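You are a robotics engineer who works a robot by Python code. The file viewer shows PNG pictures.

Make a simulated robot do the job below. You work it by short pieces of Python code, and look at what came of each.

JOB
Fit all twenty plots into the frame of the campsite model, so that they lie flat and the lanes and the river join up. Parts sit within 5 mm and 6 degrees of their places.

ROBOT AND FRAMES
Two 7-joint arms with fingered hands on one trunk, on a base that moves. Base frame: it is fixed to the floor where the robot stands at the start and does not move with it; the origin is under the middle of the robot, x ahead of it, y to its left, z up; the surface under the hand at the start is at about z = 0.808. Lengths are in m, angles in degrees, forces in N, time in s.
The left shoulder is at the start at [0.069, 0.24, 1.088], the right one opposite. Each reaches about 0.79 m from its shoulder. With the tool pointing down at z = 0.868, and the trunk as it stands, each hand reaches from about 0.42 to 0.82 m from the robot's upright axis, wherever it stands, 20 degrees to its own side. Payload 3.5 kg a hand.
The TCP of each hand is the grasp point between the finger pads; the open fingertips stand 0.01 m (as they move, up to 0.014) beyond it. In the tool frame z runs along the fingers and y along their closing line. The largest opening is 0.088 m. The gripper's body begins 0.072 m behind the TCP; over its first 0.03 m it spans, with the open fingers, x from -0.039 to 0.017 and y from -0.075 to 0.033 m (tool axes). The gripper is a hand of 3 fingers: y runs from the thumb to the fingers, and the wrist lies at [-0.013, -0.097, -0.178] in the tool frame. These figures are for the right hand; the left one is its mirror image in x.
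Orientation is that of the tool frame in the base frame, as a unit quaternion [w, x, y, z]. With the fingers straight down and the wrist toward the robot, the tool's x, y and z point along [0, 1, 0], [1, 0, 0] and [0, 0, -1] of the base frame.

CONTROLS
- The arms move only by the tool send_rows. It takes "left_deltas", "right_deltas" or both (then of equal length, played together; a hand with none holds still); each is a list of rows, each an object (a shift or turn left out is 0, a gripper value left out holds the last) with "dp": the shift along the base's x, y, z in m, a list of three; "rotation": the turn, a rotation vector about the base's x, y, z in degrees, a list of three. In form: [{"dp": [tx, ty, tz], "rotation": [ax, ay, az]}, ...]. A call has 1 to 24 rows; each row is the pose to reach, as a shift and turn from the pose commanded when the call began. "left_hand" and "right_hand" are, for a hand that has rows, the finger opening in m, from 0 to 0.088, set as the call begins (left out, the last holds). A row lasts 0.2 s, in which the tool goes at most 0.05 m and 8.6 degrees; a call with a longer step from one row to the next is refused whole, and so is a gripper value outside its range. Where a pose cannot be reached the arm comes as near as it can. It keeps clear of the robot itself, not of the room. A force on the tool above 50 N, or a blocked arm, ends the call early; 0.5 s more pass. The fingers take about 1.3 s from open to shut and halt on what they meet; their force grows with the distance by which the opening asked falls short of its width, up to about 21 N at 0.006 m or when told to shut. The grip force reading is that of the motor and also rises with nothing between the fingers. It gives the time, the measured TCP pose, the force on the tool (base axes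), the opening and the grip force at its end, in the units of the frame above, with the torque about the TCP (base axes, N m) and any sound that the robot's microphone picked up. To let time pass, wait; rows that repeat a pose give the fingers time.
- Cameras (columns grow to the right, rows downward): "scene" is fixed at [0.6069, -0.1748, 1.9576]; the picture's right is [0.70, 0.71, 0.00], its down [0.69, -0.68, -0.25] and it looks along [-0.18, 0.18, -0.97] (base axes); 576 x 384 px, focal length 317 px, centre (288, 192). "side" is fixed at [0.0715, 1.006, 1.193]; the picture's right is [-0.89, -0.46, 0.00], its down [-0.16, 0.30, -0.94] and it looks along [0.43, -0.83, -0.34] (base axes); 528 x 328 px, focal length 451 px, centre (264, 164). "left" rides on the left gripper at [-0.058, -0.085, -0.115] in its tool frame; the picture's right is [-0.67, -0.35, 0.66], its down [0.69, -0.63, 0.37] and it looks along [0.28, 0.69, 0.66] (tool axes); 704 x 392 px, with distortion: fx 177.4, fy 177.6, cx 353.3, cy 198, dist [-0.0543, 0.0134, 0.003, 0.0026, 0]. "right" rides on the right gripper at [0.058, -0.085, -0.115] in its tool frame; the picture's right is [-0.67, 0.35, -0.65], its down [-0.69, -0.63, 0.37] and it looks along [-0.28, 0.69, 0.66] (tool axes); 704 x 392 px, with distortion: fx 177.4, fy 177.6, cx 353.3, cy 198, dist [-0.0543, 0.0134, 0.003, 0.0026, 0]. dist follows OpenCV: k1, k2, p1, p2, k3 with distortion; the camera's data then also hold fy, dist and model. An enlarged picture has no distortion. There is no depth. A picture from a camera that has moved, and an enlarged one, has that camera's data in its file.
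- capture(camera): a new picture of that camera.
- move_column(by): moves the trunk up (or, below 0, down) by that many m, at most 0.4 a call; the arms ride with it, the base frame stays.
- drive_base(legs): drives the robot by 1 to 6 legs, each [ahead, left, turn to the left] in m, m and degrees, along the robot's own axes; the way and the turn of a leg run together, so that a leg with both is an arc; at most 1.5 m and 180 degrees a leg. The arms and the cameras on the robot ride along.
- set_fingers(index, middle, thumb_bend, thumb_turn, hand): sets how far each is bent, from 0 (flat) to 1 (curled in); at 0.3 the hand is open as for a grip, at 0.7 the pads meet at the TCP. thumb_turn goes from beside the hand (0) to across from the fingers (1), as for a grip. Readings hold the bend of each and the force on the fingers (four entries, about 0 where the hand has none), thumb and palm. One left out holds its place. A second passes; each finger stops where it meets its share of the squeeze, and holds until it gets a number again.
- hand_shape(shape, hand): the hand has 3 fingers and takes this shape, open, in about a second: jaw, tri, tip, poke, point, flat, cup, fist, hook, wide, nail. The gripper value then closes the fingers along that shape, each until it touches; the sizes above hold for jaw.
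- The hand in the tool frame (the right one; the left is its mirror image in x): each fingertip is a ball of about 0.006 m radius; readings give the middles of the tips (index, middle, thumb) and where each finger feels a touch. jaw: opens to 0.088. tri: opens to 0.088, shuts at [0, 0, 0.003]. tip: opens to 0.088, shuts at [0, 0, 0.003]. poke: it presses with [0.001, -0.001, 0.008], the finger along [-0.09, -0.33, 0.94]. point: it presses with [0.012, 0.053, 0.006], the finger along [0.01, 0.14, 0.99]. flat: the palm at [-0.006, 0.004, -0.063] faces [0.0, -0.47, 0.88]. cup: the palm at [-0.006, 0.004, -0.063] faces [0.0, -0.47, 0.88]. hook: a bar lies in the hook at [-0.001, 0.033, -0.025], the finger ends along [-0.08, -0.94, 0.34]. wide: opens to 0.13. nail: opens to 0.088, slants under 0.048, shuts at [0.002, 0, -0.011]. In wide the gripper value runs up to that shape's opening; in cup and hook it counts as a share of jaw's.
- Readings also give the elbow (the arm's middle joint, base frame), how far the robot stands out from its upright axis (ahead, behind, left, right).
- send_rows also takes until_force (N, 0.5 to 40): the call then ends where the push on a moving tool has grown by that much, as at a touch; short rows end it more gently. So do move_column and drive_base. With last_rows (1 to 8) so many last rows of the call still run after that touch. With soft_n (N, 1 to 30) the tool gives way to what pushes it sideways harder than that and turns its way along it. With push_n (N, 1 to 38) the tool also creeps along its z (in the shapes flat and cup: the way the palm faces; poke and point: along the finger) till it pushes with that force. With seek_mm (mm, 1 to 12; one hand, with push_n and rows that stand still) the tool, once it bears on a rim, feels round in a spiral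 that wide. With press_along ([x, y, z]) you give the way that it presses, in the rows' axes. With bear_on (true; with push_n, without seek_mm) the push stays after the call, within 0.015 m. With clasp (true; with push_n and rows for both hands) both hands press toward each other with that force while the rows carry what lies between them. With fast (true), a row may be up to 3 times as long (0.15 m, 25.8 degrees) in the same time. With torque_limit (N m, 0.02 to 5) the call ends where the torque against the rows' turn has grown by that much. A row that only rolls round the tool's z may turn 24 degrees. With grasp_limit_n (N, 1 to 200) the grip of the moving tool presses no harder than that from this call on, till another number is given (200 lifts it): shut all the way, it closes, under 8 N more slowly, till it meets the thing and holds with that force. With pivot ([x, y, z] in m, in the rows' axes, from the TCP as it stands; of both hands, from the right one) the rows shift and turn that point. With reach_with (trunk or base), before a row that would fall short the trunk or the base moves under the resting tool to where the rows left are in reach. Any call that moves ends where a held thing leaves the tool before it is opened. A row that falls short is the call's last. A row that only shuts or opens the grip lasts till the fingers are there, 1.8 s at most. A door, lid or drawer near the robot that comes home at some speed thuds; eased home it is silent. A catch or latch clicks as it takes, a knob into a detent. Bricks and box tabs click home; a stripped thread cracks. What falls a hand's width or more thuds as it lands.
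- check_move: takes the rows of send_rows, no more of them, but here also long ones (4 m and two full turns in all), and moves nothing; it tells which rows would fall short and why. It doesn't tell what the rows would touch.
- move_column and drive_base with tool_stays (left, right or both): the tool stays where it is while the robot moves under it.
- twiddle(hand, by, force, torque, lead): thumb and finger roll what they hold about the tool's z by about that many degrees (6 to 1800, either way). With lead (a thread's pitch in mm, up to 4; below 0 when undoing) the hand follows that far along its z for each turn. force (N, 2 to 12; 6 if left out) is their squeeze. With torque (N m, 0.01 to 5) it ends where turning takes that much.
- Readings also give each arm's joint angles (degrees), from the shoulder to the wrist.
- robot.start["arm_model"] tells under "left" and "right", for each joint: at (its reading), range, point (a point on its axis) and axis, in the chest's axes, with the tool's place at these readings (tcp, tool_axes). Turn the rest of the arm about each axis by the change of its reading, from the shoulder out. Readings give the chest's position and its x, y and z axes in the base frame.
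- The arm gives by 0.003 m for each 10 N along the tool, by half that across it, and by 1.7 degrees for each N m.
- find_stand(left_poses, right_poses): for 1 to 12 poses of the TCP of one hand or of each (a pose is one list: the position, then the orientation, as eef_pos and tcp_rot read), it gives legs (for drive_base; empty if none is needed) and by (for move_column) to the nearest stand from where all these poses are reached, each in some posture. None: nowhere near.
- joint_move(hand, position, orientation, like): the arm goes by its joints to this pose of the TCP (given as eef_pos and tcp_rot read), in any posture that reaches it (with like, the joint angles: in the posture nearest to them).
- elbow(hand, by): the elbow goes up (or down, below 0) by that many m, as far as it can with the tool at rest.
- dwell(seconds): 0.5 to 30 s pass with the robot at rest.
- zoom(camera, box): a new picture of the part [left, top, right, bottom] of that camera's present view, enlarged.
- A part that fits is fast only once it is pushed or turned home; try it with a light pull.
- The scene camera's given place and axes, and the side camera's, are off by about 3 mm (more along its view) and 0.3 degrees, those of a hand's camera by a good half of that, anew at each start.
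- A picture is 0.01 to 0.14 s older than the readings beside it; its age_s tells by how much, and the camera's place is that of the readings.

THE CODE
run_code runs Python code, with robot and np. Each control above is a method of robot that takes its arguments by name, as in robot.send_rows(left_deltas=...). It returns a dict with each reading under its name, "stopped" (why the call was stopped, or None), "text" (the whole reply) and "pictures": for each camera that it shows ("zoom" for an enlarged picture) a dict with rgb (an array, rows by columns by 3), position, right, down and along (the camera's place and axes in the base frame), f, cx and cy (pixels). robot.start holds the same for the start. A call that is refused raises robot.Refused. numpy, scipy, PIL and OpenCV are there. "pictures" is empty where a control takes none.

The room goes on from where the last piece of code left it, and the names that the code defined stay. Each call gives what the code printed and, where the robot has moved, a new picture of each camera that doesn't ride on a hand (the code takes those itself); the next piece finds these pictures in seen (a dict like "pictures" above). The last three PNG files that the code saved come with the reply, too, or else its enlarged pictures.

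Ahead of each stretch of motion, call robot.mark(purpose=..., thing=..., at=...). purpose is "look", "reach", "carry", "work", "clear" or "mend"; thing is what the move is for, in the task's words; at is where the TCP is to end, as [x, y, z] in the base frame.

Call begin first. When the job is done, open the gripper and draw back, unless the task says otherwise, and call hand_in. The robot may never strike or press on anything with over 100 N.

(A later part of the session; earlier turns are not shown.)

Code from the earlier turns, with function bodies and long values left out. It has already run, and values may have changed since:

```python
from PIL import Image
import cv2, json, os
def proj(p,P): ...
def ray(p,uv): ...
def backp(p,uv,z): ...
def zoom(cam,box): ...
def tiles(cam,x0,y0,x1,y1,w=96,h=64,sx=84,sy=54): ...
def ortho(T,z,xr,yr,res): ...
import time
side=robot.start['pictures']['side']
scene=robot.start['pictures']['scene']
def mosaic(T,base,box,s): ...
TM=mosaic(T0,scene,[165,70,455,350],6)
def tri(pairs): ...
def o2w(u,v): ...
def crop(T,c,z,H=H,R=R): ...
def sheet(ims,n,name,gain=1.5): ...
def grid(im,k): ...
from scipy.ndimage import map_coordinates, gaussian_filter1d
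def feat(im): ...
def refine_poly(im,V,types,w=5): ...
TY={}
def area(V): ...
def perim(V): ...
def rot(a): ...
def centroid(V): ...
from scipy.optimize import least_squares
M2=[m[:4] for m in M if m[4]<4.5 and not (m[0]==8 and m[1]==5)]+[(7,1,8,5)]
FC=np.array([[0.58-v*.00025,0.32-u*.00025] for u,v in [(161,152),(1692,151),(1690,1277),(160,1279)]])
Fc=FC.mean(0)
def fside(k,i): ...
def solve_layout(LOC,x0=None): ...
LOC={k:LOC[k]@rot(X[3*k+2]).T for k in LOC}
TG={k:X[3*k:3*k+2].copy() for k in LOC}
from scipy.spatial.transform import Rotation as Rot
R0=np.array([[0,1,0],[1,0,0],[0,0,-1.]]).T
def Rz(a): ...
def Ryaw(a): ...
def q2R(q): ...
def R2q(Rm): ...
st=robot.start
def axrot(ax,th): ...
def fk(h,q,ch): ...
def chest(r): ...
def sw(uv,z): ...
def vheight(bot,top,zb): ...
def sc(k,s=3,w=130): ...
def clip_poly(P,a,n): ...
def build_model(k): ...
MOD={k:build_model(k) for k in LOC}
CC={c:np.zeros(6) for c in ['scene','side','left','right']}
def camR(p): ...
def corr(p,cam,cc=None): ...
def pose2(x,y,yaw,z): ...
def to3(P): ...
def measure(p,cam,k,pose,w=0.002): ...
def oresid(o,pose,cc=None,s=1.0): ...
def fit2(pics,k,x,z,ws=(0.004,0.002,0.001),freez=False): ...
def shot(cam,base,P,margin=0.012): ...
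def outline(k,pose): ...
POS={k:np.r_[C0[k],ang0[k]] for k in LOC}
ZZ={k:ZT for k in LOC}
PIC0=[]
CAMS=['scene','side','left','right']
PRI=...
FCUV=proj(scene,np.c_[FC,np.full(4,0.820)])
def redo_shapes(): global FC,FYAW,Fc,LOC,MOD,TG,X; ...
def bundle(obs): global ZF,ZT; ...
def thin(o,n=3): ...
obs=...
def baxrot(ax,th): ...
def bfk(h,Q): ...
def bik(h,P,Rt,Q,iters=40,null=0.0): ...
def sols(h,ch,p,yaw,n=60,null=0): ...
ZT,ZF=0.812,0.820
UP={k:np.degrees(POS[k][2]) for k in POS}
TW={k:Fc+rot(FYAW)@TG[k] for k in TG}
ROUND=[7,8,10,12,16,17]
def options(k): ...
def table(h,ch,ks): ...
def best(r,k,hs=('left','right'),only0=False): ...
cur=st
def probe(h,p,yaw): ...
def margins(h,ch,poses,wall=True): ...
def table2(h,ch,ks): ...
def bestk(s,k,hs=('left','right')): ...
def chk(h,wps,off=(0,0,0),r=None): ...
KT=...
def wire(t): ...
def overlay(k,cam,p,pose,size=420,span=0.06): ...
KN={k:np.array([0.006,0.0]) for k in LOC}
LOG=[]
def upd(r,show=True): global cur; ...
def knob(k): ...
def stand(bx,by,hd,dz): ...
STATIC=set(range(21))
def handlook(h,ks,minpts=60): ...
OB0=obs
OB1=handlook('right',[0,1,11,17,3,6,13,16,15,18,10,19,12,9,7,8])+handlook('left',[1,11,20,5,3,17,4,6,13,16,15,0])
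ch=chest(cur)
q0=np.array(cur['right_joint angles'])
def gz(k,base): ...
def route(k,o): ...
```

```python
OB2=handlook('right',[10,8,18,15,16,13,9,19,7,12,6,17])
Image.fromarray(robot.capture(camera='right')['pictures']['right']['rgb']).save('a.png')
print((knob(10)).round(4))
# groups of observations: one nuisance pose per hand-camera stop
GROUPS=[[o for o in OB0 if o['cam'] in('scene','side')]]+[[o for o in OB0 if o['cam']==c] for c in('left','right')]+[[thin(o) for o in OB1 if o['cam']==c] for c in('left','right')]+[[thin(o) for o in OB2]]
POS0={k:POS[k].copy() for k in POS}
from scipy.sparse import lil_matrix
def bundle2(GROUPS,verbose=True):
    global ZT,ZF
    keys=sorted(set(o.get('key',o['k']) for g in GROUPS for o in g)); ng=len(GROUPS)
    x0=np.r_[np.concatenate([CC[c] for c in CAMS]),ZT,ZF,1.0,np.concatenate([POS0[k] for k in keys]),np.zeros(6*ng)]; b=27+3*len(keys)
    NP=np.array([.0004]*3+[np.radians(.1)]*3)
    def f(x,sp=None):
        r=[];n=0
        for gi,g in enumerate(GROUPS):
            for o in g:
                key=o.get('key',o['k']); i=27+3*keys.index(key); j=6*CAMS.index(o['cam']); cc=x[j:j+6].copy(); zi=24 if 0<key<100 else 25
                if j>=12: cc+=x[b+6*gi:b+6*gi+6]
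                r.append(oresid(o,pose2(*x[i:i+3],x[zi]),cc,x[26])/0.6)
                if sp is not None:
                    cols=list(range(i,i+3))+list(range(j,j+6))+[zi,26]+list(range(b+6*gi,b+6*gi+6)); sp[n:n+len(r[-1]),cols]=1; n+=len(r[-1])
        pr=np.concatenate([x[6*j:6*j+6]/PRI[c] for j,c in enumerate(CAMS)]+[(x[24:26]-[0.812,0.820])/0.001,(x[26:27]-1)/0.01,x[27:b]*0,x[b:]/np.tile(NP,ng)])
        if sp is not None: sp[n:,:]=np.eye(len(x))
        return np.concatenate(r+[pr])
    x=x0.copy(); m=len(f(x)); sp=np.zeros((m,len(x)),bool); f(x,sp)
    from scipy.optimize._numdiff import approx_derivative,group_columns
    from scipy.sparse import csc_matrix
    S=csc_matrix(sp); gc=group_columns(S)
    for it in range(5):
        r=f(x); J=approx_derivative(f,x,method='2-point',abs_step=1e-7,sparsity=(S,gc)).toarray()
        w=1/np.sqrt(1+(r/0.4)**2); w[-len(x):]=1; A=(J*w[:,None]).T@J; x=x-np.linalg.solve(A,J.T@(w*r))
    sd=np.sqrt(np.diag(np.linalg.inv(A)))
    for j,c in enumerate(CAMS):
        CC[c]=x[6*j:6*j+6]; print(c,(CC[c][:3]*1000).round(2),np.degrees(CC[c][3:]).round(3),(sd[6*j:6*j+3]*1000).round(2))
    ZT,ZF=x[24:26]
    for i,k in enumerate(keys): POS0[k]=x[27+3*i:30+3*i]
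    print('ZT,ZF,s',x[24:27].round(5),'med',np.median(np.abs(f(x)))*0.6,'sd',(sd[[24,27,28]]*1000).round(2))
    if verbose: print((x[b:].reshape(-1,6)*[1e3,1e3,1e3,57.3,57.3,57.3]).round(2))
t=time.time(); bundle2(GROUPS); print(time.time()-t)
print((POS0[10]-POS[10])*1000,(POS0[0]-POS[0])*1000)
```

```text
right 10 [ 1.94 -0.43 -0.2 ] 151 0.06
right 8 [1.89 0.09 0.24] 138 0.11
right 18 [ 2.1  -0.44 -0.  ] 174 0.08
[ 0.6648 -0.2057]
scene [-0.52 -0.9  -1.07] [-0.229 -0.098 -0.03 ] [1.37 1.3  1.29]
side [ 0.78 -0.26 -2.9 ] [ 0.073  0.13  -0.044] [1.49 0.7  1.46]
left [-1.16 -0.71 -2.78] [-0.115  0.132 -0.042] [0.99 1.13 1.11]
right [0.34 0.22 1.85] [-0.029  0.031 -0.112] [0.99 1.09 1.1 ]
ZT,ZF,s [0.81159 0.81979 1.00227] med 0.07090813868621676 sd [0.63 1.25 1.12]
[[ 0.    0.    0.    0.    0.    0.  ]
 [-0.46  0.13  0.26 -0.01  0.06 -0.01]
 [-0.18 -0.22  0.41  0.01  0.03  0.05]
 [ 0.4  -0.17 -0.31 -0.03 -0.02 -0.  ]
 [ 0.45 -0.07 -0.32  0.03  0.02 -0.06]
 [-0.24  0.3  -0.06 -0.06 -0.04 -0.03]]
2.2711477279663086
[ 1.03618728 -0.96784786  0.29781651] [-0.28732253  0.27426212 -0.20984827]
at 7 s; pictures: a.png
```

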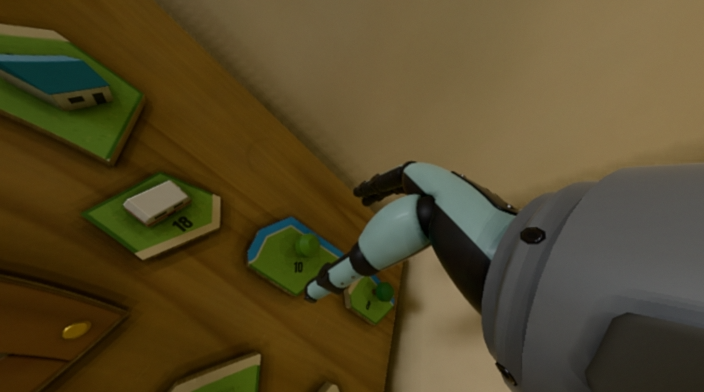

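```python
def recal():
    global TW,UP,OB0
    redo_shapes()
    for k in STATIC:
        if k==0 or k not in PLACED: ZZ[k]=ZT if k else ZF
    g0=[thin(o) for o in [measure(p,c,k,pose2(*POS0[k],ZT if k else ZF),0.0012) for k,c,p in PIC0 if c in('scene','side')] if len(o['idx'])>30]
    return g0
PLACED=set()
nb={k:len(MOD[k]['P']) for k in MOD}
# keep the sample sets, only rescale the shapes
def rescale(s):
    for k in LOC:
        LOC[k]=LOC[k]*s; MOD[k]['P']=MOD[k]['P']*s; TG[k]=TG[k]*s
rescale(1.00227)
def sync():
    global FC,Fc,FYAW,TW,UP
    FC=backp(corr(scene,'scene'),FCUV,ZF)[:,:2]; Fc=FC.mean(0); e=(FC[0]-FC[1])+(FC[3]-FC[2]); FYAW=np.arctan2(-e[0],e[1])
    for k in POS0:
        if k<100 and k not in PLACED: POS[k]=POS0[k].copy(); ZZ[k]=ZT if k else ZF
    UP={k:np.degrees(POS[k][2]) for k in POS}; TW={k:Fc+rot(FYAW)@TG[k] for k in TG}
    print('frame',Fc.round(4),np.degrees(FYAW).round(3),(np.linalg.norm(FC-np.roll(FC,1,0),axis=1)*1000).round(2),'accueil off',((POS[0][:2]-TW[0])*1000).round(2),UP[0].round(2))
sync()
def tcp(h): return np.array(cur[h+'_eef_pos']),q2R(cur[h+'_tcp_rot'])
def yaw_of(Rm): return np.degrees(np.arctan2(Rm[1,1],Rm[0,1]))
def send(h,poses,grip=None,**kw):
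    p0,Rc=tcp(h)
    rows=[{'dp':[float(v) for v in p-p0],'rotation':[float(v) for v in np.degrees(Rot.from_matrix(Rm@Rc.T).as_rotvec())]} for p,Rm in poses]
    a={h+'_deltas':rows}
    if grip is not None: a[h+'_hand']=float(grip)
    r=upd(robot.send_rows(**a,**kw),False); brief(h); return r
def brief(h):
    p,Rm=tcp(h); tl=np.degrees(Rot.from_matrix(Rm@Ryaw(yaw_of(Rm)).T).as_rotvec())
    print(f"t={cur['clock']} {h} p={p} yaw={yaw_of(Rm):.2f} tilt={tl[:2].round(2)} F={cur[h+'_force']} gap={cur[h+'_finger_gap']} gf={cur[h+'_grasp_force']} q={np.round(cur[h+'_joint angles']).astype(int)} el={np.round(cur[h+'_elbow'],2)} stop={cur['stopped']}",*[l for l in cur['text'].split('\n') if any(w in l for w in('sound','short','heard','thud','left the'))])
def line(h,p1,R1,n,ease=True):
    p0,Rc=tcp(h); rv=Rot.from_matrix(R1@Rc.T).as_rotvec(); out=[]
    for i in range(1,n+1):
        s=i/n; s=(1-np.cos(np.pi*s))/2 if ease else s
        out.append((p0+(p1-p0)*s,Rot.from_rotvec(rv*s).as_matrix()@Rc))
    return out
GH={'car':0.0105,'hut':0.0085,'tent':0.0078,'cone':0.0076,'tree':0.021}
TIPZ=0.0065
def gz(k,base): return base+GH[KT[k]]+TIPZ
def grasp_pose(h,k,yaw):
    Rm=Ryaw(yaw); sx=-0.0015 if h=='right' else 0.0015
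    return np.r_[knob(k),gz(k,ZT)]-Rm@[sx,0,0],Rm
p1,R1=grasp_pose('right',10,-3)
send('right',line('right',p1,R1,6),grip=0.046)
print(p1,cur['right_fingertips'])
pic=zoom('right',[230,150,420,330]); Image.fromarray(pic['rgb']).save('a.png')
ob=handlook('right',[10,18,8])
```

```text
frame [0.4023 0.0839] 0.069 [281.49 382.53 281.61 382.11] accueil off [0.18 0.13] 0.07
t=9.5 right p=[ 0.6651 -0.2048  0.8415] yaw=-3.08 tilt=[-0.08  0.08] F=[-0.2, 0.3, -1.4] gap=0.0443 gf=0.1 q=[ 65  50 -71  54  77 -44  43] el=[ 0.3  -0.26  1.12] stop=None
[ 0.66588486 -0.20519283  0.83908962] [[0.0049, 0.0295, 0.004], [-0.0086, 0.0295, 0.0029], [-0.0003, -0.0294, 0.0032]]
right 10 [-1.56  0.77 -0.06] 132 0.06
right 18 [-1.41  1.02 -0.07] 163 0.05
right 8 [-1.73  0.42 -0.08] 157 0.04
at 10 s; pictures: scene, side, a.png
```

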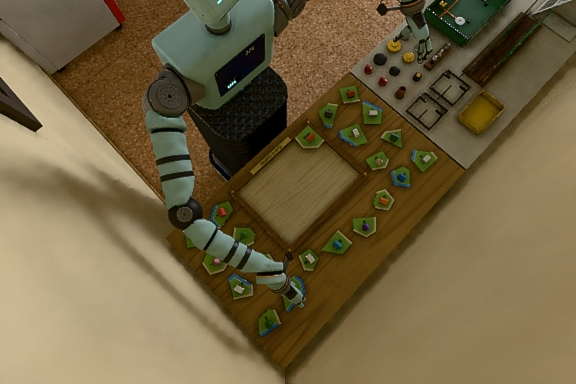

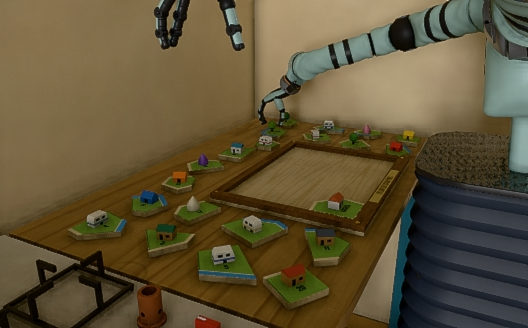

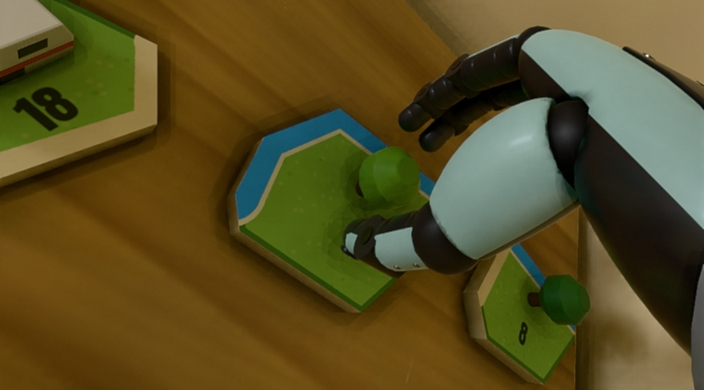

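```python
def campose_fit(obs,h):
    f=lambda y:np.concatenate([oresid(o,pose2(*POS[o['k']],ZZ[o['k']]),CC[h]+y)/0.4 for o in obs]+[y/np.array([.0015]*3+[np.radians(.2)]*3)])
    s=least_squares(f,np.zeros(6),loss='soft_l1',f_scale=0.5,x_scale=[1e-3]*3+[.003]*3); return s.x
def true_tcp(h,cp,y,reading):
    a=corr(cp,h); b=corr(cp,h,CC[h]+y); dR=camR(b)@camR(a).T
    return b['position']+dR@(reading[0]-a['position']),dR@reading[1]
for obs_,rd in ((OB2,LOG[-2]),(ob,LOG[-1])):
    y=campose_fit(obs_,'right'); reading=(np.array(rd['right_eef_pos']),q2R(rd['right_tcp_rot']))
    p,Rm=true_tcp('right',obs_[0]['cp'],y,reading); print(reading[0],p.round(4),round(yaw_of(reading[1]),2),round(yaw_of(Rm),2),np.degrees(y[3:]).round(2))
    print('cam in tool',((obs_[0]['cp']['position']-reading[0])@reading[1]).round(4))
for rd in LOG: print(rd['left_eef_pos'],rd['chest position'],rd['robot x, y, heading'],rd['left_joint angles'])
pic=zoom('right',[290,180,400,300]); q=corr(pic,'right'); im=pic['rgb'].copy(); p,Rm=tcp('right')
for t in cur['right_fingertips']:
    P=p+Rm@t; uv=proj(q,P); rr=0.006*q['f']/((P-q['position'])@q['along']); cv2.circle(im,tuple((uv-.5).round().astype(int)),int(rr),(255,0,255),1)
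Image.fromarray(cv2.resize(np.clip(im*1.6,0,255).astype(np.uint8),None,fx=2,fy=2)).save('a.png')
```

```text
[ 0.6653 -0.2061  0.898 ] [ 0.6647 -0.206   0.8976] -2.92 -2.93 [-0.    0.05 -0.02]
cam in tool [ 0.0576 -0.0838 -0.114 ]
[ 0.6651 -0.2048  0.8415] [ 0.6668 -0.2056  0.8412] -3.08 -2.99 [ 0.04 -0.02 -0.08]
cam in tool [ 0.0584 -0.0867 -0.1134]
[0.3993, 0.531, 1.0542] [0.0347, 0.1403, 1.0946] [-0.0013, 0.1398, 0.1] [-7.1, 90.3, 50.1, 125.8, 119.8, -101.7, 66.3]
[0.4016, 0.5325, 1.1425] [0.0013, 0.1409, 1.1884] [-0.0013, 0.1396, 0.1] [-8.8, 98.3, 36.7, 120.8, 114.1, -87.4, 60.4]
[0.3999, 0.5308, 1.1448] [0.0027, 0.1383, 1.1908] [-0.0013, 0.1396, 0.1] [-8.2, 98.1, 36.4, 120.8, 114.5, -88.3, 60.6]
[0.3998, 0.5308, 1.1449] [0.0027, 0.1383, 1.1908] [-0.0013, 0.1396, 0.1] [-8.2, 98.1, 36.4, 120.8, 114.5, -88.3, 60.6]
at 10 s; pictures: a.png
```

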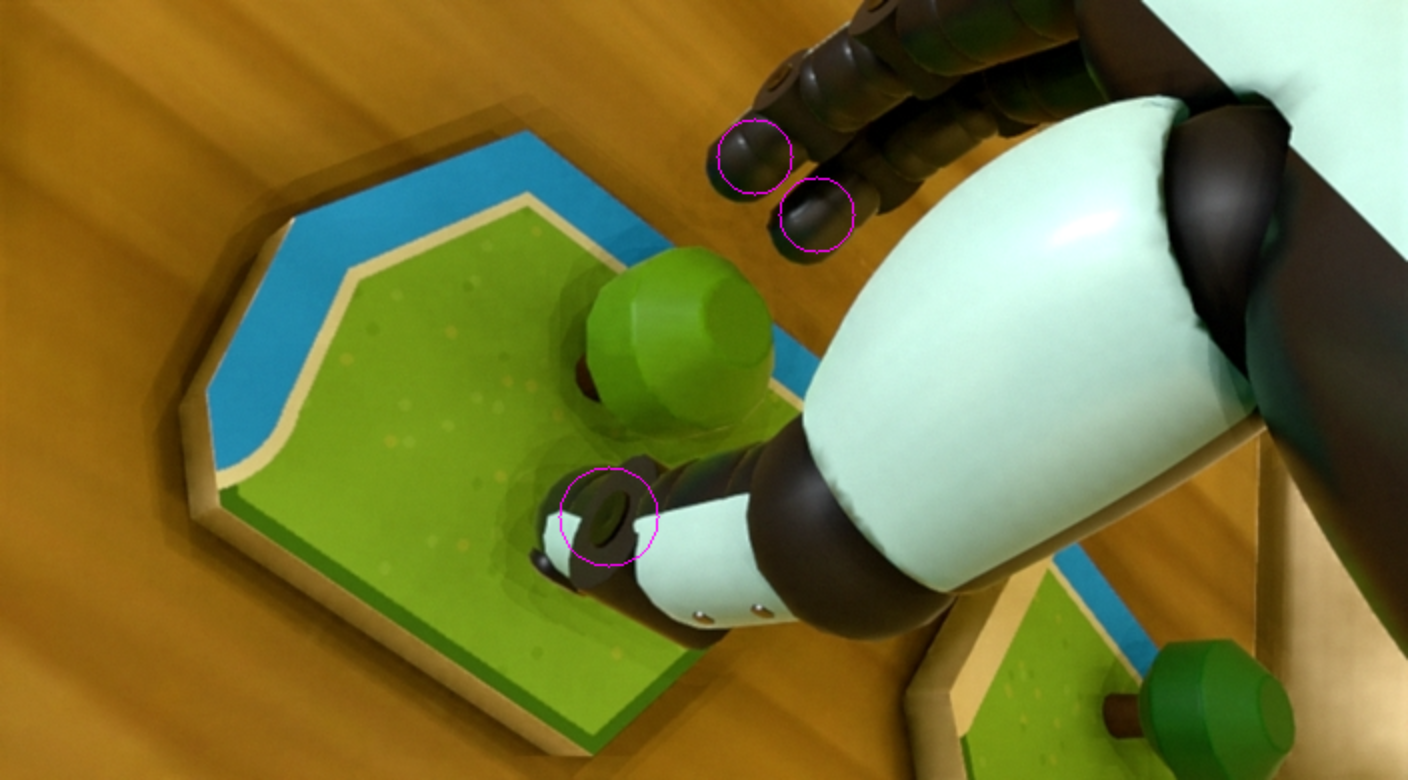

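```python
MS={'left':[],'right':[]}
def addmount(h,cp,rd):
    p=np.array(rd[h+'_eef_pos']); Rm=q2R(rd[h+'_tcp_rot']); MS[h].append((Rm.T@camR(cp),(cp['position']-p)@Rm))
for h in MS: addmount(h,st['pictures'][h],st); addmount(h,[o for o in OB1 if o['cam']==h][0]['cp'],LOG[1])
addmount('right',OB2[0]['cp'],LOG[2]); addmount('right',ob[0]['cp'],LOG[3])
def mount(h):
    Mx=np.diag([-1.,1,1]); Rs=[m[0] for m in MS[h]]; o='left' if h=='right' else 'right'
    Rm=Rot.from_matrix(np.array(Rs)).mean().as_matrix()
    return Rm,np.array([0.058 if h=='right' else -0.058,-0.085,-0.115])
for h in MS:
    print(h,[m[1].round(4) for m in MS[h]]); Rm,_=mount(h); print(Rm.T.round(3),[np.degrees(Rot.from_matrix(Rm.T@m[0]).as_rotvec()).round(2) for m in MS[h]])
def intool(p,h):
    Rm,t=mount(h); q=dict(p); q['position']=t; q['right'],q['down'],q['along']=Rm.T; return q
def tcp_from_cam(h,cp,y):
    b=corr(cp,h,CC[h]+y); a=corr(intool(cp,h),h); Rm=camR(b)@camR(a).T
    return b['position']-Rm@a['position'],Rm
q=corr(intool(pic,'right'),'right')
for t,uv in zip(cur['right_fingertips'],[(374.5,80.5),(405.5,111.5)]):
    t=np.array(t); d=ray(q,np.array(uv)); d/=np.linalg.norm(d); v=t-q['position']; print('tip residual mm',((d*(v@d)-v)*1000).round(2))
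y=campose_fit(ob,'right'); pt,Rt=tcp_from_cam('right',ob[0]['cp'],y); print(pt.round(4),'tree in tool',((np.r_[knob(10),ZT]-pt)@Rt*1000).round(1))
```

```text
left [array([-0.0571, -0.0852, -0.1144]), array([-0.0557, -0.0853, -0.1155])]
[[-0.671 -0.349  0.654]
 [ 0.685 -0.629  0.367]
 [ 0.284  0.694  0.661]] [array([-0.05, -0.05,  0.03]), array([ 0.05,  0.05, -0.03])]
right [array([ 0.0583, -0.0858, -0.1144]), array([ 0.0586, -0.0874, -0.1139]), array([ 0.0576, -0.0838, -0.114 ]), array([ 0.0584, -0.0867, -0.1134])]
[[-0.671  0.349 -0.655]
 [-0.685 -0.629  0.367]
 [-0.284  0.695  0.661]] [array([ 0.04, -0.07, -0.04]), array([-0.08,  0.07,  0.06]), array([ 0.05, -0.01,  0.01]), array([-0.  ,  0.01, -0.03])]
tip residual mm [-0.16  1.   -1.05]
tip residual mm [-0.51  0.37 -0.65]
[ 0.6651 -0.2052  0.8396] tree in tool [-1.4  0.9 28. ]
at 10 s; pictures: none, as the robot has not moved
```

```python
MFIX={'right':np.array([0.0003,-0.0007,0.00085]),'left':np.zeros(3)}
_m=mount
def mount(h):
    Rm=Rot.from_matrix(np.array([m[0] for m in MS[h]])).mean().as_matrix()
    return Rm,np.array([0.058 if h=='right' else -0.058,-0.085,-0.115])+MFIX[h]
def rel(h,rows,grip=None,**kw):
    a={h+'_deltas':[{'dp':[float(v) for v in dp],'rotation':[float(v) for v in rv]} for dp,rv in rows]}
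    if grip is not None: a[h+'_hand']=float(grip)
    r=upd(robot.send_rows(**a,**kw),False); brief(h); return r
Z3=np.zeros(3)
rel('right',[([0,0,-0.0044],Z3)])
rel('right',[(Z3,Z3)],grip=0.0,grasp_limit_n=10)
print(cur['text'])
def pose6(x): return (Rot.from_rotvec([x[3],x[4],0]).as_matrix()@Rz(np.degrees(x[2])),np.array([x[0],x[1],x[5]]))
def fit_inhand(h,k,pic,guess,ws=(0.004,0.002,0.001)):
    # pose of plot k in the tool frame
    pt=intool(pic,h); Rg,tg=guess
    for w in ws:
        o=measure(pt,h,k,(Rg,tg),w)
        g=lambda y:(Rot.from_rotvec(y[3:]).as_matrix()@Rg,tg+y[:3])
        s=least_squares(lambda y:np.r_[oresid(o,g(y))/0.3,y/[.005,.005,.003,.05,.05,.1]],np.zeros(6),loss='soft_l1',f_scale=0.5,x_scale=[1e-3]*3+[.02]*3); Rg,tg=g(s.x)
    return (Rg,tg),len(o['idx']),np.median(np.abs(s.fun))*0.3
def showin(G):
    Rm=R0@G[0]; print('in hand: t',(G[1]*1000).round(2),'rot',np.degrees(Rot.from_matrix(Rm).as_rotvec()).round(2))
def handpic(h,k,G):
    base=robot.capture(camera=h)['pictures'][h]; addmount(h,base,cur)
    return shot(h,intool(base,h),outline(k,G)),base
Pp=pose2(*POS[10],ZT); pt2=pt+[0,0,-0.0035]
G=(Rt.T@Pp[0],(Pp[1]-pt2)@Rt); showin(G)
pic,base=handpic('right',10,G); G,n,e=fit_inhand('right',10,pic,G); showin(G); print(n,e)
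Image.fromarray(np.clip(pic['rgb']*1.5,0,255).astype(np.uint8)).save('a.png')
```

```text
t=10.0 right p=[ 0.6652 -0.2041  0.8374] yaw=-2.84 tilt=[-0.08  0.08] F=[-0.3, 1.3, 0.1] gap=0.0443 gf=0.1 q=[ 65  50 -71  54  77 -43  43] el=[ 0.3  -0.26  1.11] stop=None
t=11.9 right p=[ 0.6652 -0.2044  0.8373] yaw=-2.92 tilt=[0.08 0.08] F=[-0.1, -0.6, -0.6] gap=0.0177 gf=7.0 q=[ 65  50 -71  54  77 -43  43] el=[ 0.3  -0.26  1.11] stop=None
clock: 11.9
left_eef_pos: [0.4, 0.5308, 1.1448]
left_tcp_rot: [-0.002, 0.707, 0.708, -0.001]
left_force: [0.1, -0.1, -0.5]
left_mean force: [0.15, 0.01, 0.12]
left_moment: [0.01, -0.06, -0.01]
left_finger_gap: 0.0877
left_grasp_force: 0.1
left_shape: jaw
left_bend: [0.3, 0.3, 0.3, 0.97]
left_finger forces: [0.0, 0.0, 0.0, 0.0, 0.0, 0.1]
left_fingertips: [[-0.0045, 0.049, 0.0017], [0.009, 0.0502, 0.0029], [-0.0005, -0.0505, 0.0014]]
left_joint angles: [-8.2, 98.1, 36.4, 120.8, 114.5, -88.3, 60.6]
left_elbow: [0.0572, 0.6759, 1.2426]
right_eef_pos: [0.6652, -0.2044, 0.8373]
right_tcp_rot: [-0.001, 0.725, 0.689, 0.0]
right_force: [-0.1, -0.6, -0.6]
right_mean force: [0.18, -0.02, 0.1]
right_moment: [-0.01, -0.02, 0.01]
right_finger_gap: 0.0177
right_grasp_force: 7.0
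right_shape: jaw
right_bend: [0.63, 0.62, 0.61, 1.0]
right_finger forces: [6.2, 3.1, 0.0, 0.1, 8.7, 0.0]
right_fingertips: [[0.0051, 0.0131, 0.003], [-0.0099, 0.0154, 0.0032], [0.0004, -0.0167, 0.0018]]
right_touch: [[0.0025, 0.0099, 0.0029], [-0.0084, 0.0114, 0.0034], [-0.0009, -0.0128, 0.0016]]
right_joint angles: [64.9, 49.5, -71.0, 53.6, 77.0, -43.2, 42.6]
right_elbow: [0.2992, -0.2616, 1.1147]
right joints allow a turn about the tool's z of: [60.0, -10.0]
trunk travel left (down, up): [-0.265, 0.19]
robot x, y, heading: [-0.0013, 0.1396, 0.1]
stands out: [0.712, 0.23, 0.607, 0.459]
chest position: [0.0028, 0.1383, 1.1908]
chest axes: [[0.9952, 0.0012, -0.0977], [-0.0013, 1.0, -0.0004], [0.0977, 0.0006, 0.9952]]
in hand: t [-4.69 -4.18 24.5 ] rot [ 0.11 -0.13 32.95]
in hand: t [-5.85 -6.54 25.01] rot [ 0.42 -0.17 33.63]
151 0.037891300029797854
at 12 s; pictures: scene, side, a.png
```

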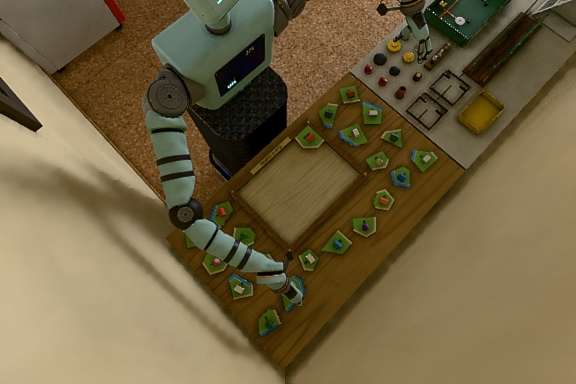

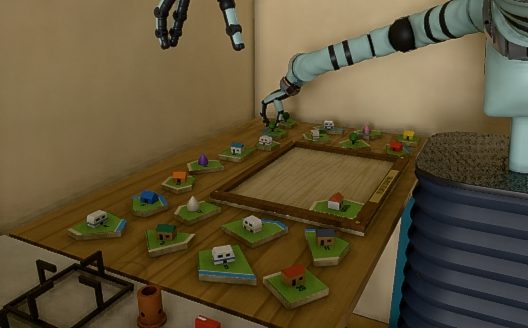

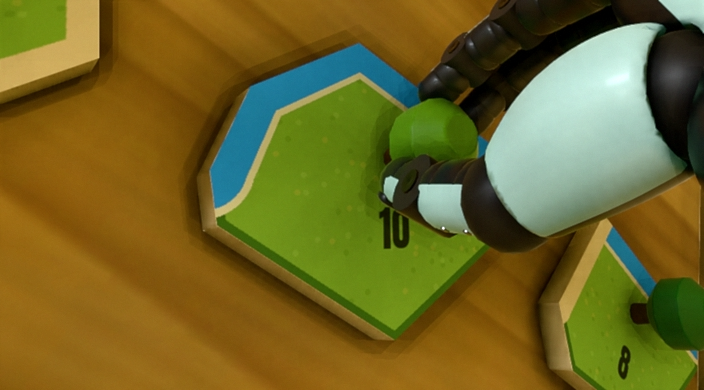

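```python
def arch(p0,R0_,p1,R1,zc,rv0=0.03,rv1=0.025,rh=0.07,via=None,vmax=0.042,wmax=7.5,acc=0.011):
    p0=np.array(p0,float); p1=np.array(p1,float)
    A=np.r_[p0[:2],max(zc,p0[2])]; B=np.r_[p1[:2],max(zc,p1[2])]
    W=[p0,A]+([np.array(v,float) for v in via] if via else [])+[B,p1]
    W=[w for i,w in enumerate(W) if i==0 or np.linalg.norm(w-W[i-1])>1e-6]
    pts=[W[0]]
    for i in range(1,len(W)-1):
        a,b=W[i-1]-W[i],W[i+1]-W[i]; la,lb=np.linalg.norm(a),np.linalg.norm(b)
        ra=min(rv0,la) if abs(a[2])>0.99*la else min(rh,la/2); rb=min(rv1,lb) if abs(b[2])>0.99*lb else min(rh,lb/2)
        s0,s1=W[i]+a/la*ra,W[i]+b/lb*rb
        pts+=list(np.linspace(pts[-1],s0,40)[1:]); pts+=[(1-t)**2*s0+2*t*(1-t)*W[i]+t*t*s1 for t in np.linspace(0,1,40)[1:]]
    pts+=list(np.linspace(pts[-1],W[-1],40)[1:]); pts=np.array(pts)
    dh=np.r_[0,np.cumsum(np.linalg.norm(np.diff(pts[:,:2],axis=0),axis=1))]; fr=dh/max(dh[-1],1e-9)
    rv=Rot.from_matrix(R1@R0_.T).as_rotvec(); ang=np.degrees(np.linalg.norm(rv))
    dl=np.linalg.norm(np.diff(pts,axis=0),axis=1); dl=np.maximum(dl,np.diff(fr)*ang/wmax*vmax); dl=np.maximum(dl,np.abs(np.diff(pts[:,2]))*1.5)+1e-9
    S=np.r_[0,np.cumsum(dl)]
    for n in range(3,60):
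        v=np.minimum(vmax,acc*np.minimum(np.arange(n)+1.0,n-np.arange(n)-0.4))
        if v.sum()>=S[-1]: break
    s=np.cumsum(v)*S[-1]/v.sum()
    return [(np.array([np.interp(x,S,pts[:,j]) for j in range(3)]),Rot.from_rotvec(rv*np.interp(x,S,fr)).as_matrix()@R0_) for x in s]
def torows(poses,p0,Rc): return [(p-p0,np.degrees(Rot.from_matrix(Rm@Rc.T).as_rotvec())) for p,Rm in poses]
def chkrows(h,rows):
    tx=robot.check_move(**{h+'_deltas':[{'dp':[float(v) for v in dp],'rotation':[float(v) for v in rv]} for dp,rv in rows]})['text'].split('\n')[0]
    return 'OK' if 'every row' in tx else tx
KH={'car':0.022,'hut':0.026,'tent':0.023,'cone':0.030,'tree':0.034}
def pdist(V,c):
    A=V; B=np.roll(V,-1,0); d=B-A; t=np.clip(((c-A)*d).sum(1)/(d*d).sum(1),0,1); dist=np.linalg.norm(A+d*t[:,None]-c,axis=1).min()
    cr=d[:,0]*(c-A)[:,1]-d[:,1]*(c-A)[:,0]
    return -dist if (np.all(cr>0) or np.all(cr<0)) else dist
def carry_clear(k,G,poses):
    worst=(9,None)
    for p,Rm in poses:
        V=outline(k,(Rm@G[0],p+Rm@G[1])); zb=V[:,2].min()-0.012
        for j in POS:
            if j==k: continue
            c=max(pdist(V[:,:2],knob(j))-(0.013 if j in ROUND else 0.018),zb-ZZ[j]-KH[KT[j]]); worst=min(worst,(round(c,4),j))
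    return worst
def tcp_for(G,pose): Rm=pose[0]@G[0].T; return pose[1]-Rm@G[1],Rm
def est_tcp(h,base):
    p,Rm=tcp(h); mR,mt=mount(h); R2=Rot.from_matrix(np.array([Rm,camR(base)@mR.T])).mean().as_matrix()
    return (p+base['position']-R2@mt)/2,R2
h='right';k=10
p0=np.r_[pt[:2],ZT+G[1][2]]; Rc=est_tcp(h,base)[1]; print(p0,est_tcp(h,base)[0])
p1,R1=tcp_for(G,pose2(*TW[k],FYAW,ZF+0.016))
poses=arch(p0,Rc,p1,R1,0.880+G[1][2]); rows=torows(poses,p0,Rc)
print(len(rows),carry_clear(k,G,poses)); c=chkrows(h,rows); print(c)
if c=='OK':
    robot.mark(purpose='carry',thing='plot 10',at=[float(v) for v in p1-[0,0,0.016]])
    rel(h,rows); print(p1,yaw_of(R1))
```

```text
[ 0.66506624 -0.20516956  0.83660121] [ 0.66554763 -0.20507219  0.83690915]
13 (np.float64(0.0341), 18)
OK
t=15.2 right p=[ 0.4427 -0.039   0.8621] yaw=-33.38 tilt=[-0.26  0.25] F=[-1.0, 0.3, -0.7] gap=0.0162 gf=6.5 q=[  67   51  -83  119   74 -116  159] el=[ 0.3  -0.26  1.12] stop=None
[ 0.44339569 -0.03966258  0.86075564] -33.562679137708066
at 15 s; pictures: scene, side
```

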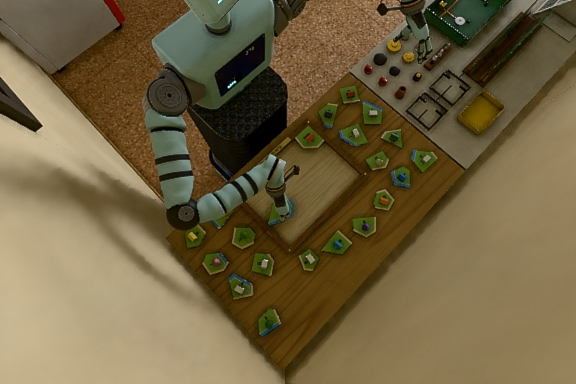

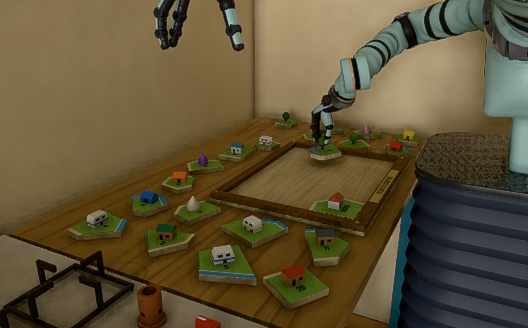

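```python
def locate(h,k,G,guess,save=True,statics=None):
    pic,base=handpic(h,k,G); G,n,e=fit_inhand(h,k,pic,G)
    pe,Re=est_tcp(h,base); pose=(Re@G[0],pe+Re@G[1])
    ps=shot('scene',scene,outline(k,pose),0.02); pd=shot('side',side,outline(k,pose),0.02)
    # resting plots in the hand camera
    so=[]
    near=sorted([j for j in POS if j!=k],key=lambda j:np.linalg.norm(POS[j][:2]-(pose[1][:2]+Re[:2,0]*(0.04 if h=='right' else -0.04))))[:7] if statics is None else statics
    for j in near:
        if len(so)>=4: break
        pj=shot(h,base,outline(j,pose2(*POS[j],ZZ[j])))
        if pj is None: continue
        x,ob,ee=fit2([(h,pj)],j,POS[j],ZZ[j])
        if ob and len(ob[0]['idx'])>70 and np.linalg.norm(x[:2]-POS[j][:2])<0.005 and ee<0.3: so.append(ob[0])
    oh=measure(intool(pic,h),h,k,G,0.001); mR,mt=mount(h)
    def unpack(y):
        Rt=Rot.from_rotvec(y[3:6]).as_matrix()@Re; pt=pe+y[:3]
        Gy=(Rot.from_rotvec(y[9:12]).as_matrix()@G[0],G[1]+y[6:9]); return pt,Rt,Gy,(Rt@Gy[0],pt+Rt@Gy[1])
    def f(y,fo):
        pt,Rt,Gy,P=unpack(y); cp=dict(position=pt+Rt@mt); cp['right'],cp['down'],cp['along']=(Rt@mR).T
        r=[oresid(oh,Gy)/0.4]+[oresid(dict(o,cp=cp),pose2(*POS[o['k']],ZZ[o['k']]))/0.9 for o in so]+[oresid(o,P)/(0.3 if o['cam']=='scene' else 0.9) for o in fo]
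        return np.concatenate(r+[y[:3]/0.001,y[3:6]/np.radians(0.1),y[6:]/0.05])
    y=np.zeros(12); fo=[]
    for w in (0.003,0.0015,0.001):
        y=least_squares(f,y,args=(fo,),loss='soft_l1',f_scale=0.6,x_scale=([1e-3]*3+[.005]*3)*2).x if (fo or so) else y
        P=unpack(y)[3]; fo=[o for o in (measure(ps,'scene',k,P,w),measure(pd,'side',k,P,w)) if len(o['idx'])>15]
    y=least_squares(f,y,args=(fo,),loss='soft_l1',f_scale=0.6,x_scale=([1e-3]*3+[.005]*3)*2).x
    pt,Rt,Gy,P=unpack(y)
    print('pts hand',len(oh['idx']),round(np.median(np.abs(oresid(oh,Gy))),2),[(o['cam'],len(o['idx']),round(np.median(np.abs(oresid(o,P))),2)) for o in fo],'static',[o['k'] for o in so],'tcp-read',(y[:3]*1000).round(1))
    if save:
        ims=[]
        for p_,c,PP in ((ps,'scene',P),(pd,'side',P),(intool(pic,h),h,Gy)):
            im=np.clip(p_['rgb']*1.5,0,255).astype(np.uint8); im=cv2.resize(im,(int(im.shape[1]*400/im.shape[0]),400),interpolation=cv2.INTER_CUBIC); ims.append(im)
        Image.fromarray(np.hstack(ims)).save('a.png')
    return dict(P=P,G=Gy,pt=pt,Rt=Rt,ps=ps,so=so,fo=fo)
def perr(P,T):
    rv=np.degrees(Rot.from_matrix(P[0]@T[0].T).as_rotvec()); d=(P[1]-T[1])*1000
    print('off by mm',d.round(2),'deg',rv.round(2)); return d,rv
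Lc=locate(h,k,G,None); G=Lc['G']; showin(G); perr(Lc['P'],pose2(*TW[k],FYAW,ZF)); print(cur['right_fingertips'],cur['right_touch'],cur['right_finger forces'])
P=Lc['P']; pz=shot('side',side,outline(k,P),0.005); Image.fromarray(cv2.resize(np.clip(pz['rgb']*1.7,0,255).astype(np.uint8),None,fx=3,fy=3,interpolation=cv2.INTER_CUBIC)).save('b.png')
```

```text
pts hand 151 0.03 [('scene', 153, np.float64(0.09)), ('side', 190, np.float64(0.06))] static [18, 12, 15, 2] tcp-read [ 0.3  0.3 -1.1]
in hand: t [-6.5  -6.88 25.61] rot [ 2.09 -0.04 37.64]
off by mm [-1.71  0.45 15.89] deg [ 1.64 -0.37  4.15]
[[0.0055, 0.0131, 0.0037], [-0.0104, 0.0148, 0.004], [0.0004, -0.0167, 0.0018]] [[0.0028, 0.009, 0.0042], [-0.0081, 0.0117, 0.0027], [-0.0007, -0.0129, 0.0028]] [3.4, 2.8, 0.0, 0.0, 5.9, 0.0]
at 15 s; pictures: a.png, b.png
```

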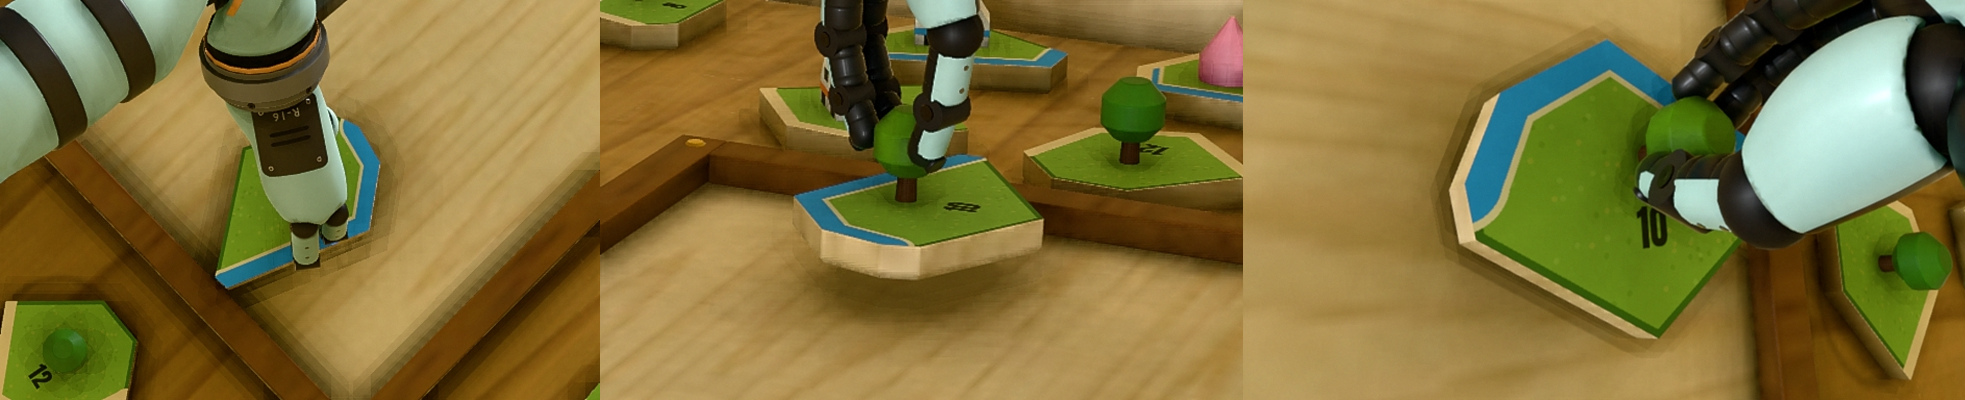

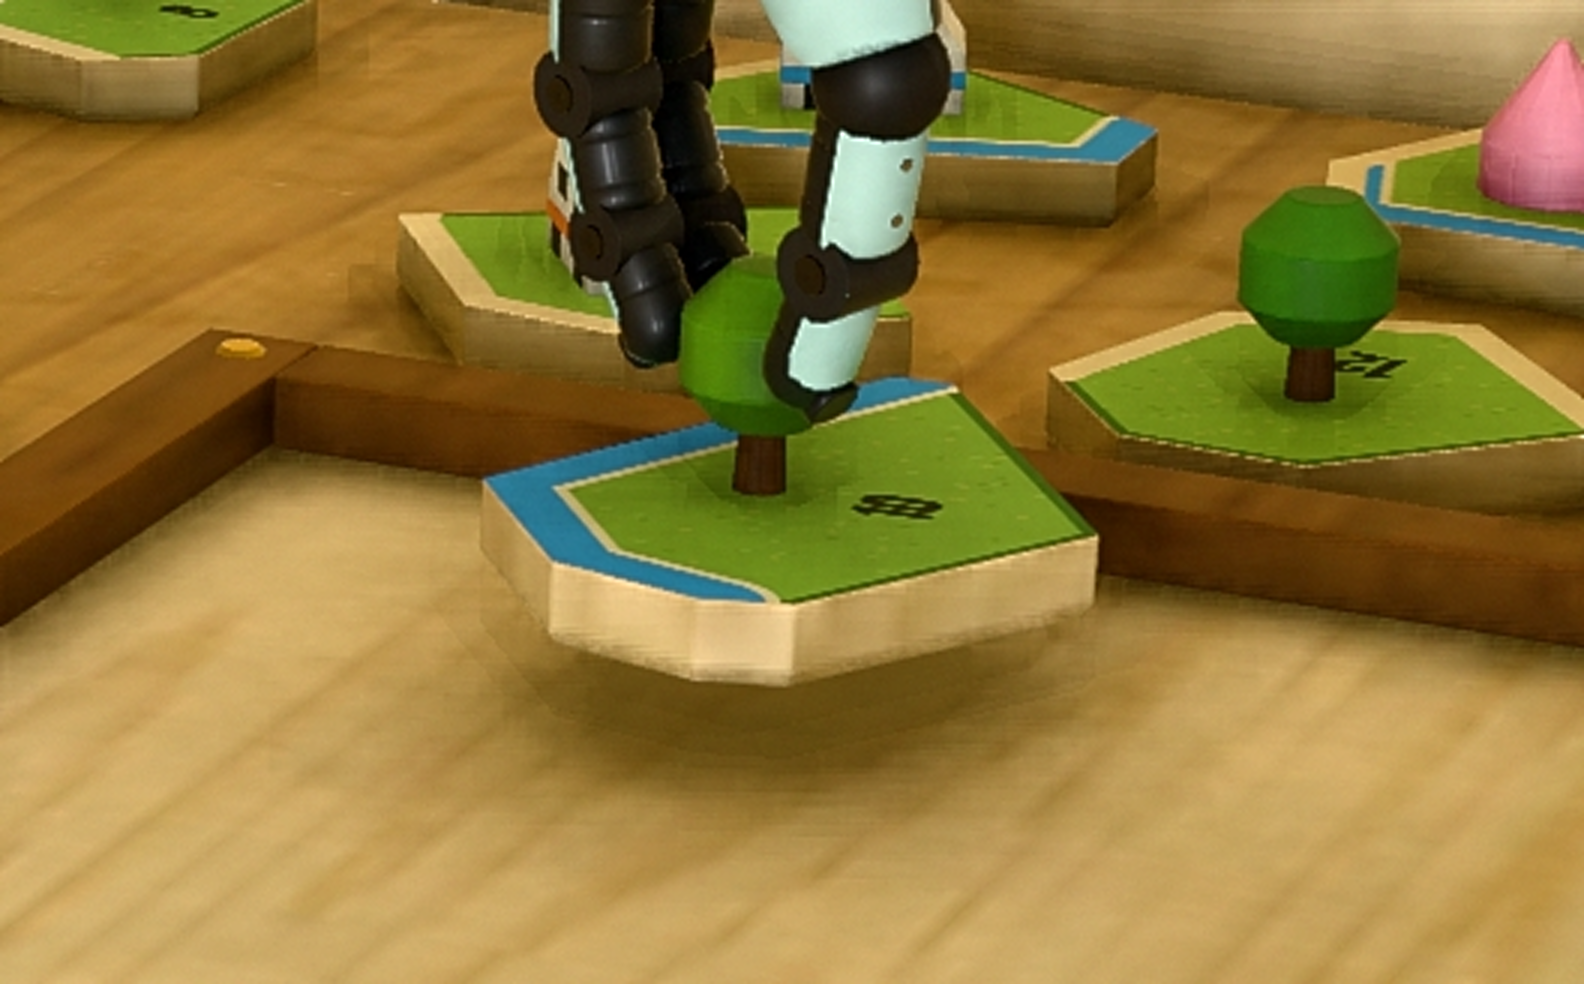

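```python
q=corr(TM,'scene'); d=np.arange(-0.003,0.00301,0.0001); FL=[]
for i in range(4):
    A,B=FC[i],FC[(i+1)%4]; L=np.linalg.norm(B-A); t=(B-A)/L; n=np.array([t[1],-t[0]]); s=np.arange(0.01,L-0.01,0.001)
    P=np.concatenate([A+s[:,None,None]*t+d[None,:,None]*n,np.full((len(s),len(d),1),ZF)],-1); uv=proj(q,P)
    C=cv2.remap(TM['rgb'].astype(np.float32),(uv[...,0]-.5).astype(np.float32),(uv[...,1]-.5).astype(np.float32),cv2.INTER_LINEAR)
    m=len(s)//6; out=[]
    for j in range(6):
        pr=np.median(C[j*m:(j+1)*m],0); f=pr[:,1]+pr[:,0]*(i>=2); g=np.abs(gaussian_filter1d(f,2.5,order=1)); g[np.abs(d)>0.0015]=0; out.append(round(d[g.argmax()]*1000,2))
    print(i,n.round(2),out); print(np.median(C[m:2*m],0)[::3].round().astype(int).T)
```

```text
0 [-1. -0.] [np.float64(-0.3), np.float64(-0.2), np.float64(-0.2), np.float64(-0.2), np.float64(-0.0), np.float64(0.3)]
[[70 70 70 70 70 70 69 70 70 70 72 72 71 71 71 71 72 72 73 73 74]
 [41 41 41 41 42 42 42 43 45 47 51 53 54 54 55 55 56 57 57 57 57]
 [ 4  4  4  4  4  4  4  5  7 10 14 17 18 18 18 19 19 19 20 20 20]]
1 [0. 1.] [np.float64(-0.5), np.float64(-0.5), np.float64(-0.6), np.float64(-0.6), np.float64(-0.7), np.float64(-0.8)]
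[[66 66 65 65 64 63 62 63 65 69 69 66 64 62 61 61 61 61 62 62 63]
 [39 38 38 38 37 36 35 36 40 45 47 47 47 47 47 48 48 49 49 50 50]
 [ 3  3  3  3  2  2  2  3  7 12 16 15 15 15 16 16 17 17 17 18 18]]
2 [1. 0.] [np.float64(-0.2), np.float64(-0.2), np.float64(1.5), np.float64(1.3), np.float64(-0.1), np.float64(0.7)]
[[60 60 62 62 63 63 62 61 57 52 46 42 39 38 37 36 34 33 31 31 32]
 [36 36 37 38 38 38 38 36 33 30 25 22 21 20 20 20 19 18 17 18 20]
 [ 0  1  2  3  3  4  5  5  4  2  0  0  0  0  0  0  0  0  0  0  0]]
3 [ 0. -1.] [np.float64(0.9), np.float64(0.9), np.float64(0.3), np.float64(0.3), np.float64(0.2), np.float64(0.3)]
[[66 66 66 66 65 65 65 63 57 47 35 29 34 50 65 72 73 71 70 69 69]
 [40 40 40 40 39 40 40 40 37 30 22 22 35 58 78 90 93 93 92 91 92]
 [ 6  6  5  6  6  7  8  8  7  3  1  1  4 13 23 28 27 24 22 21 21]]
at 15 s; pictures: none, as the robot has not moved
```

```python
FCx=FC+np.array([[0.2,0.3],[0.1,-0.5],[-0.2,-0.75],[-0.15,0.3]])/1000
SIDE2E={3:0,2:1,1:2,0:3}
def polyw(k,x): return LOC[k]@rot(x[2]).T+x[:2]
PAIRS=[m for m in M2]
FE=[(k,i,SIDE2E[fside(k,i)]) for k in LOC for i,t in enumerate(TY[k]) if t=='F']+[(10,1,1)]
def gaps(PX,only=None):
    P={k:polyw(k,PX[k]) for k in PX}; out=[]
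    for a,i,b,j in PAIRS:
        if a not in P or b not in P or (only is not None and only not in(a,b)): continue
        A0,A1=P[a][i],P[a][(i+1)%len(P[a])]; B0,B1=P[b][j],P[b][(j+1)%len(P[b])]
        t=(A1-A0)+(B0-B1); t/=np.linalg.norm(t); n=np.array([-t[1],t[0]])
        out+=[(a,b,(B1-A0)@n*1000),(a,b,(B0-A1)@n*1000)]
    for k,i,e in FE:
        if k not in P or (only is not None and k!=only): continue
        A,B=FCx[e],FCx[(e+1)%4]; t=(B-A)/np.linalg.norm(B-A); n=np.array([t[1],-t[0]])
        out+=[(k,-1,(P[k][i]-A)@n*1000),(k,-1,(P[k][(i+1)%len(P[k])]-A)@n*1000)]
    return out
def relax(k=None,bonus=0.0):
    free=[j for j in range(1,21) if j not in PLACED]; fixed={j:POS[j] for j in list(PLACED)+[0]}
    x0=np.concatenate([np.r_[TW[j],FYAW] for j in free]); sc=np.tile([1e-3,1e-3,0.025],len(free))
    def PXof(y): x=x0+y*sc; return {**fixed,**{j:x[3*i:3*i+3] for i,j in enumerate(free)}}
    g0=gaps(PXof(x0*0)); use=np.array([a in free or b in free for a,b,g in g0])
    bo=np.array([bonus if (k in(a,b) and (a+b-k in fixed or b==-1)) else 0 for a,b,g in g0]); g0=np.array([g[2] for g in g0])
    J=np.array([(np.array([g[2] for g in gaps(PXof(e*0.1))])-g0)/0.1 for e in np.eye(len(x0))]).T
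    s=least_squares(lambda y:np.r_[np.exp(-((g0+bo+J@y)[use]-0.9)/0.6),y*0.05],np.zeros(len(x0)))
    return PXof(s.x)
def showgaps(PX,k):
    d={}
    for a,b,g in gaps(PX,k): d.setdefault(a+b-k,[]).append(round(float(g),2))
    print('gaps of',k,{j:v for j,v in d.items() if j in PLACED or j<=0},'| later',{j:v for j,v in d.items() if not(j in PLACED or j<=0)})
PX=relax(); g=np.array([x[2] for x in gaps(PX)]); print(g.min(),np.median(g),g.max()); print({k:((PX[k]-np.r_[TW[k],FYAW])*[1000,1000,57.3]).round(1).tolist() for k in PX}); showgaps(PX,10)
def insert_rows(Lc,T,pre=Z3,press=0.0003,step=0.0028):
    P=Lc['P']; pt,Rt=Lc['pt'],Lc['Rt']; p1,R1=tcp_for(Lc['G'],T); rv=np.degrees(Rot.from_matrix(R1@Rt.T).as_rotvec()); dp=p1-pt
    dz=(T[1]-P[1])[2]-press; lat=dp-[0,0,(T[1]-P[1])[2]]
    rows=[(lat+pre,rv)]
    if np.abs(rv).max()>1 or np.linalg.norm(lat+pre)>0.0015: rows=[((lat+pre)*0.7,rv*0.7)]+rows
    n=int(np.ceil(-dz/step))
    for i in range(1,n+1): rows.append((lat+pre*(1 if i<n-1 else (n-i)/2)+[0,0,dz*i/n],rv))
    return rows
T=pose2(*PX[k],ZF); rows=insert_rows(Lc,T,pre=np.array([0,0.0007,0])); c=chkrows(h,rows); print(len(rows),c)
if c=='OK':
    rel(h,rows,until_force=4)
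    Lc=locate(h,k,G,None); G=Lc['G']; showin(G); perr(Lc['P'],T)
```

```text
0.4249420158729132 0.8108036724293177 1.4087460151722195
{0: [0.2, 0.1, 0.0], 1: [-0.1, 0.2, -0.0], 2: [-0.2, 0.2, 0.0], 3: [-0.3, 0.2, -0.0], 4: [-0.2, -0.4, -0.0], 5: [-0.3, -0.6, 0.0], 6: [-0.1, 0.2, -0.0], 7: [0.0, 0.0, -0.0], 8: [0.3, -0.0, -0.0], 9: [0.1, -0.3, 0.0], 10: [-0.1, -0.3, 0.0], 11: [0.0, 0.3, -0.0], 12: [0.0, 0.1, -0.1], 13: [0.1, 0.1, -0.0], 14: [0.2, -0.1, 0.0], 15: [0.2, -0.4, -0.1], 16: [0.1, 0.0, -0.1], 17: [0.2, -0.2, -0.0], 18: [0.3, -0.0, -0.0], 19: [0.3, -0.3, -0.0], 20: [0.3, -0.3, -0.0]}
gaps of 10 {-1: [0.57, 0.98]} | later {4: [0.65, 0.72], 5: [0.59, 0.57], 8: [1.13, 1.4], 9: [0.92, 1.05], 15: [0.85, 0.69], 14: [0.42, 0.64]}
8 OK
t=17.4 right p=[ 0.4434 -0.0378  0.8502] yaw=-37.88 tilt=[-1.89  0.48] F=[-0.4, 2.0, 1.2] gap=0.0184 gf=9.5 q=[  68   48  -84  115   77 -121  165] el=[ 0.3  -0.25  1.11] stop=stopped in row 8 (right hand): the force on the tool changed by as much as was asked; the commanded pose now lies on the row's line, as far along as the tool got
pts hand 148 0.04 [('scene', 158, np.float64(0.09)), ('side', 205, np.float64(0.03))] static [18, 12, 15, 2] tcp-read [ 0.3 -0.3 -0.6]
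in hand: t [-8.23 -6.67 24.19] rot [-2.55 -0.48 38.72]
off by mm [-1.01  0.1   5.48] deg [-4.62  0.98  0.73]
at 17 s; pictures: scene, side, a.png
```

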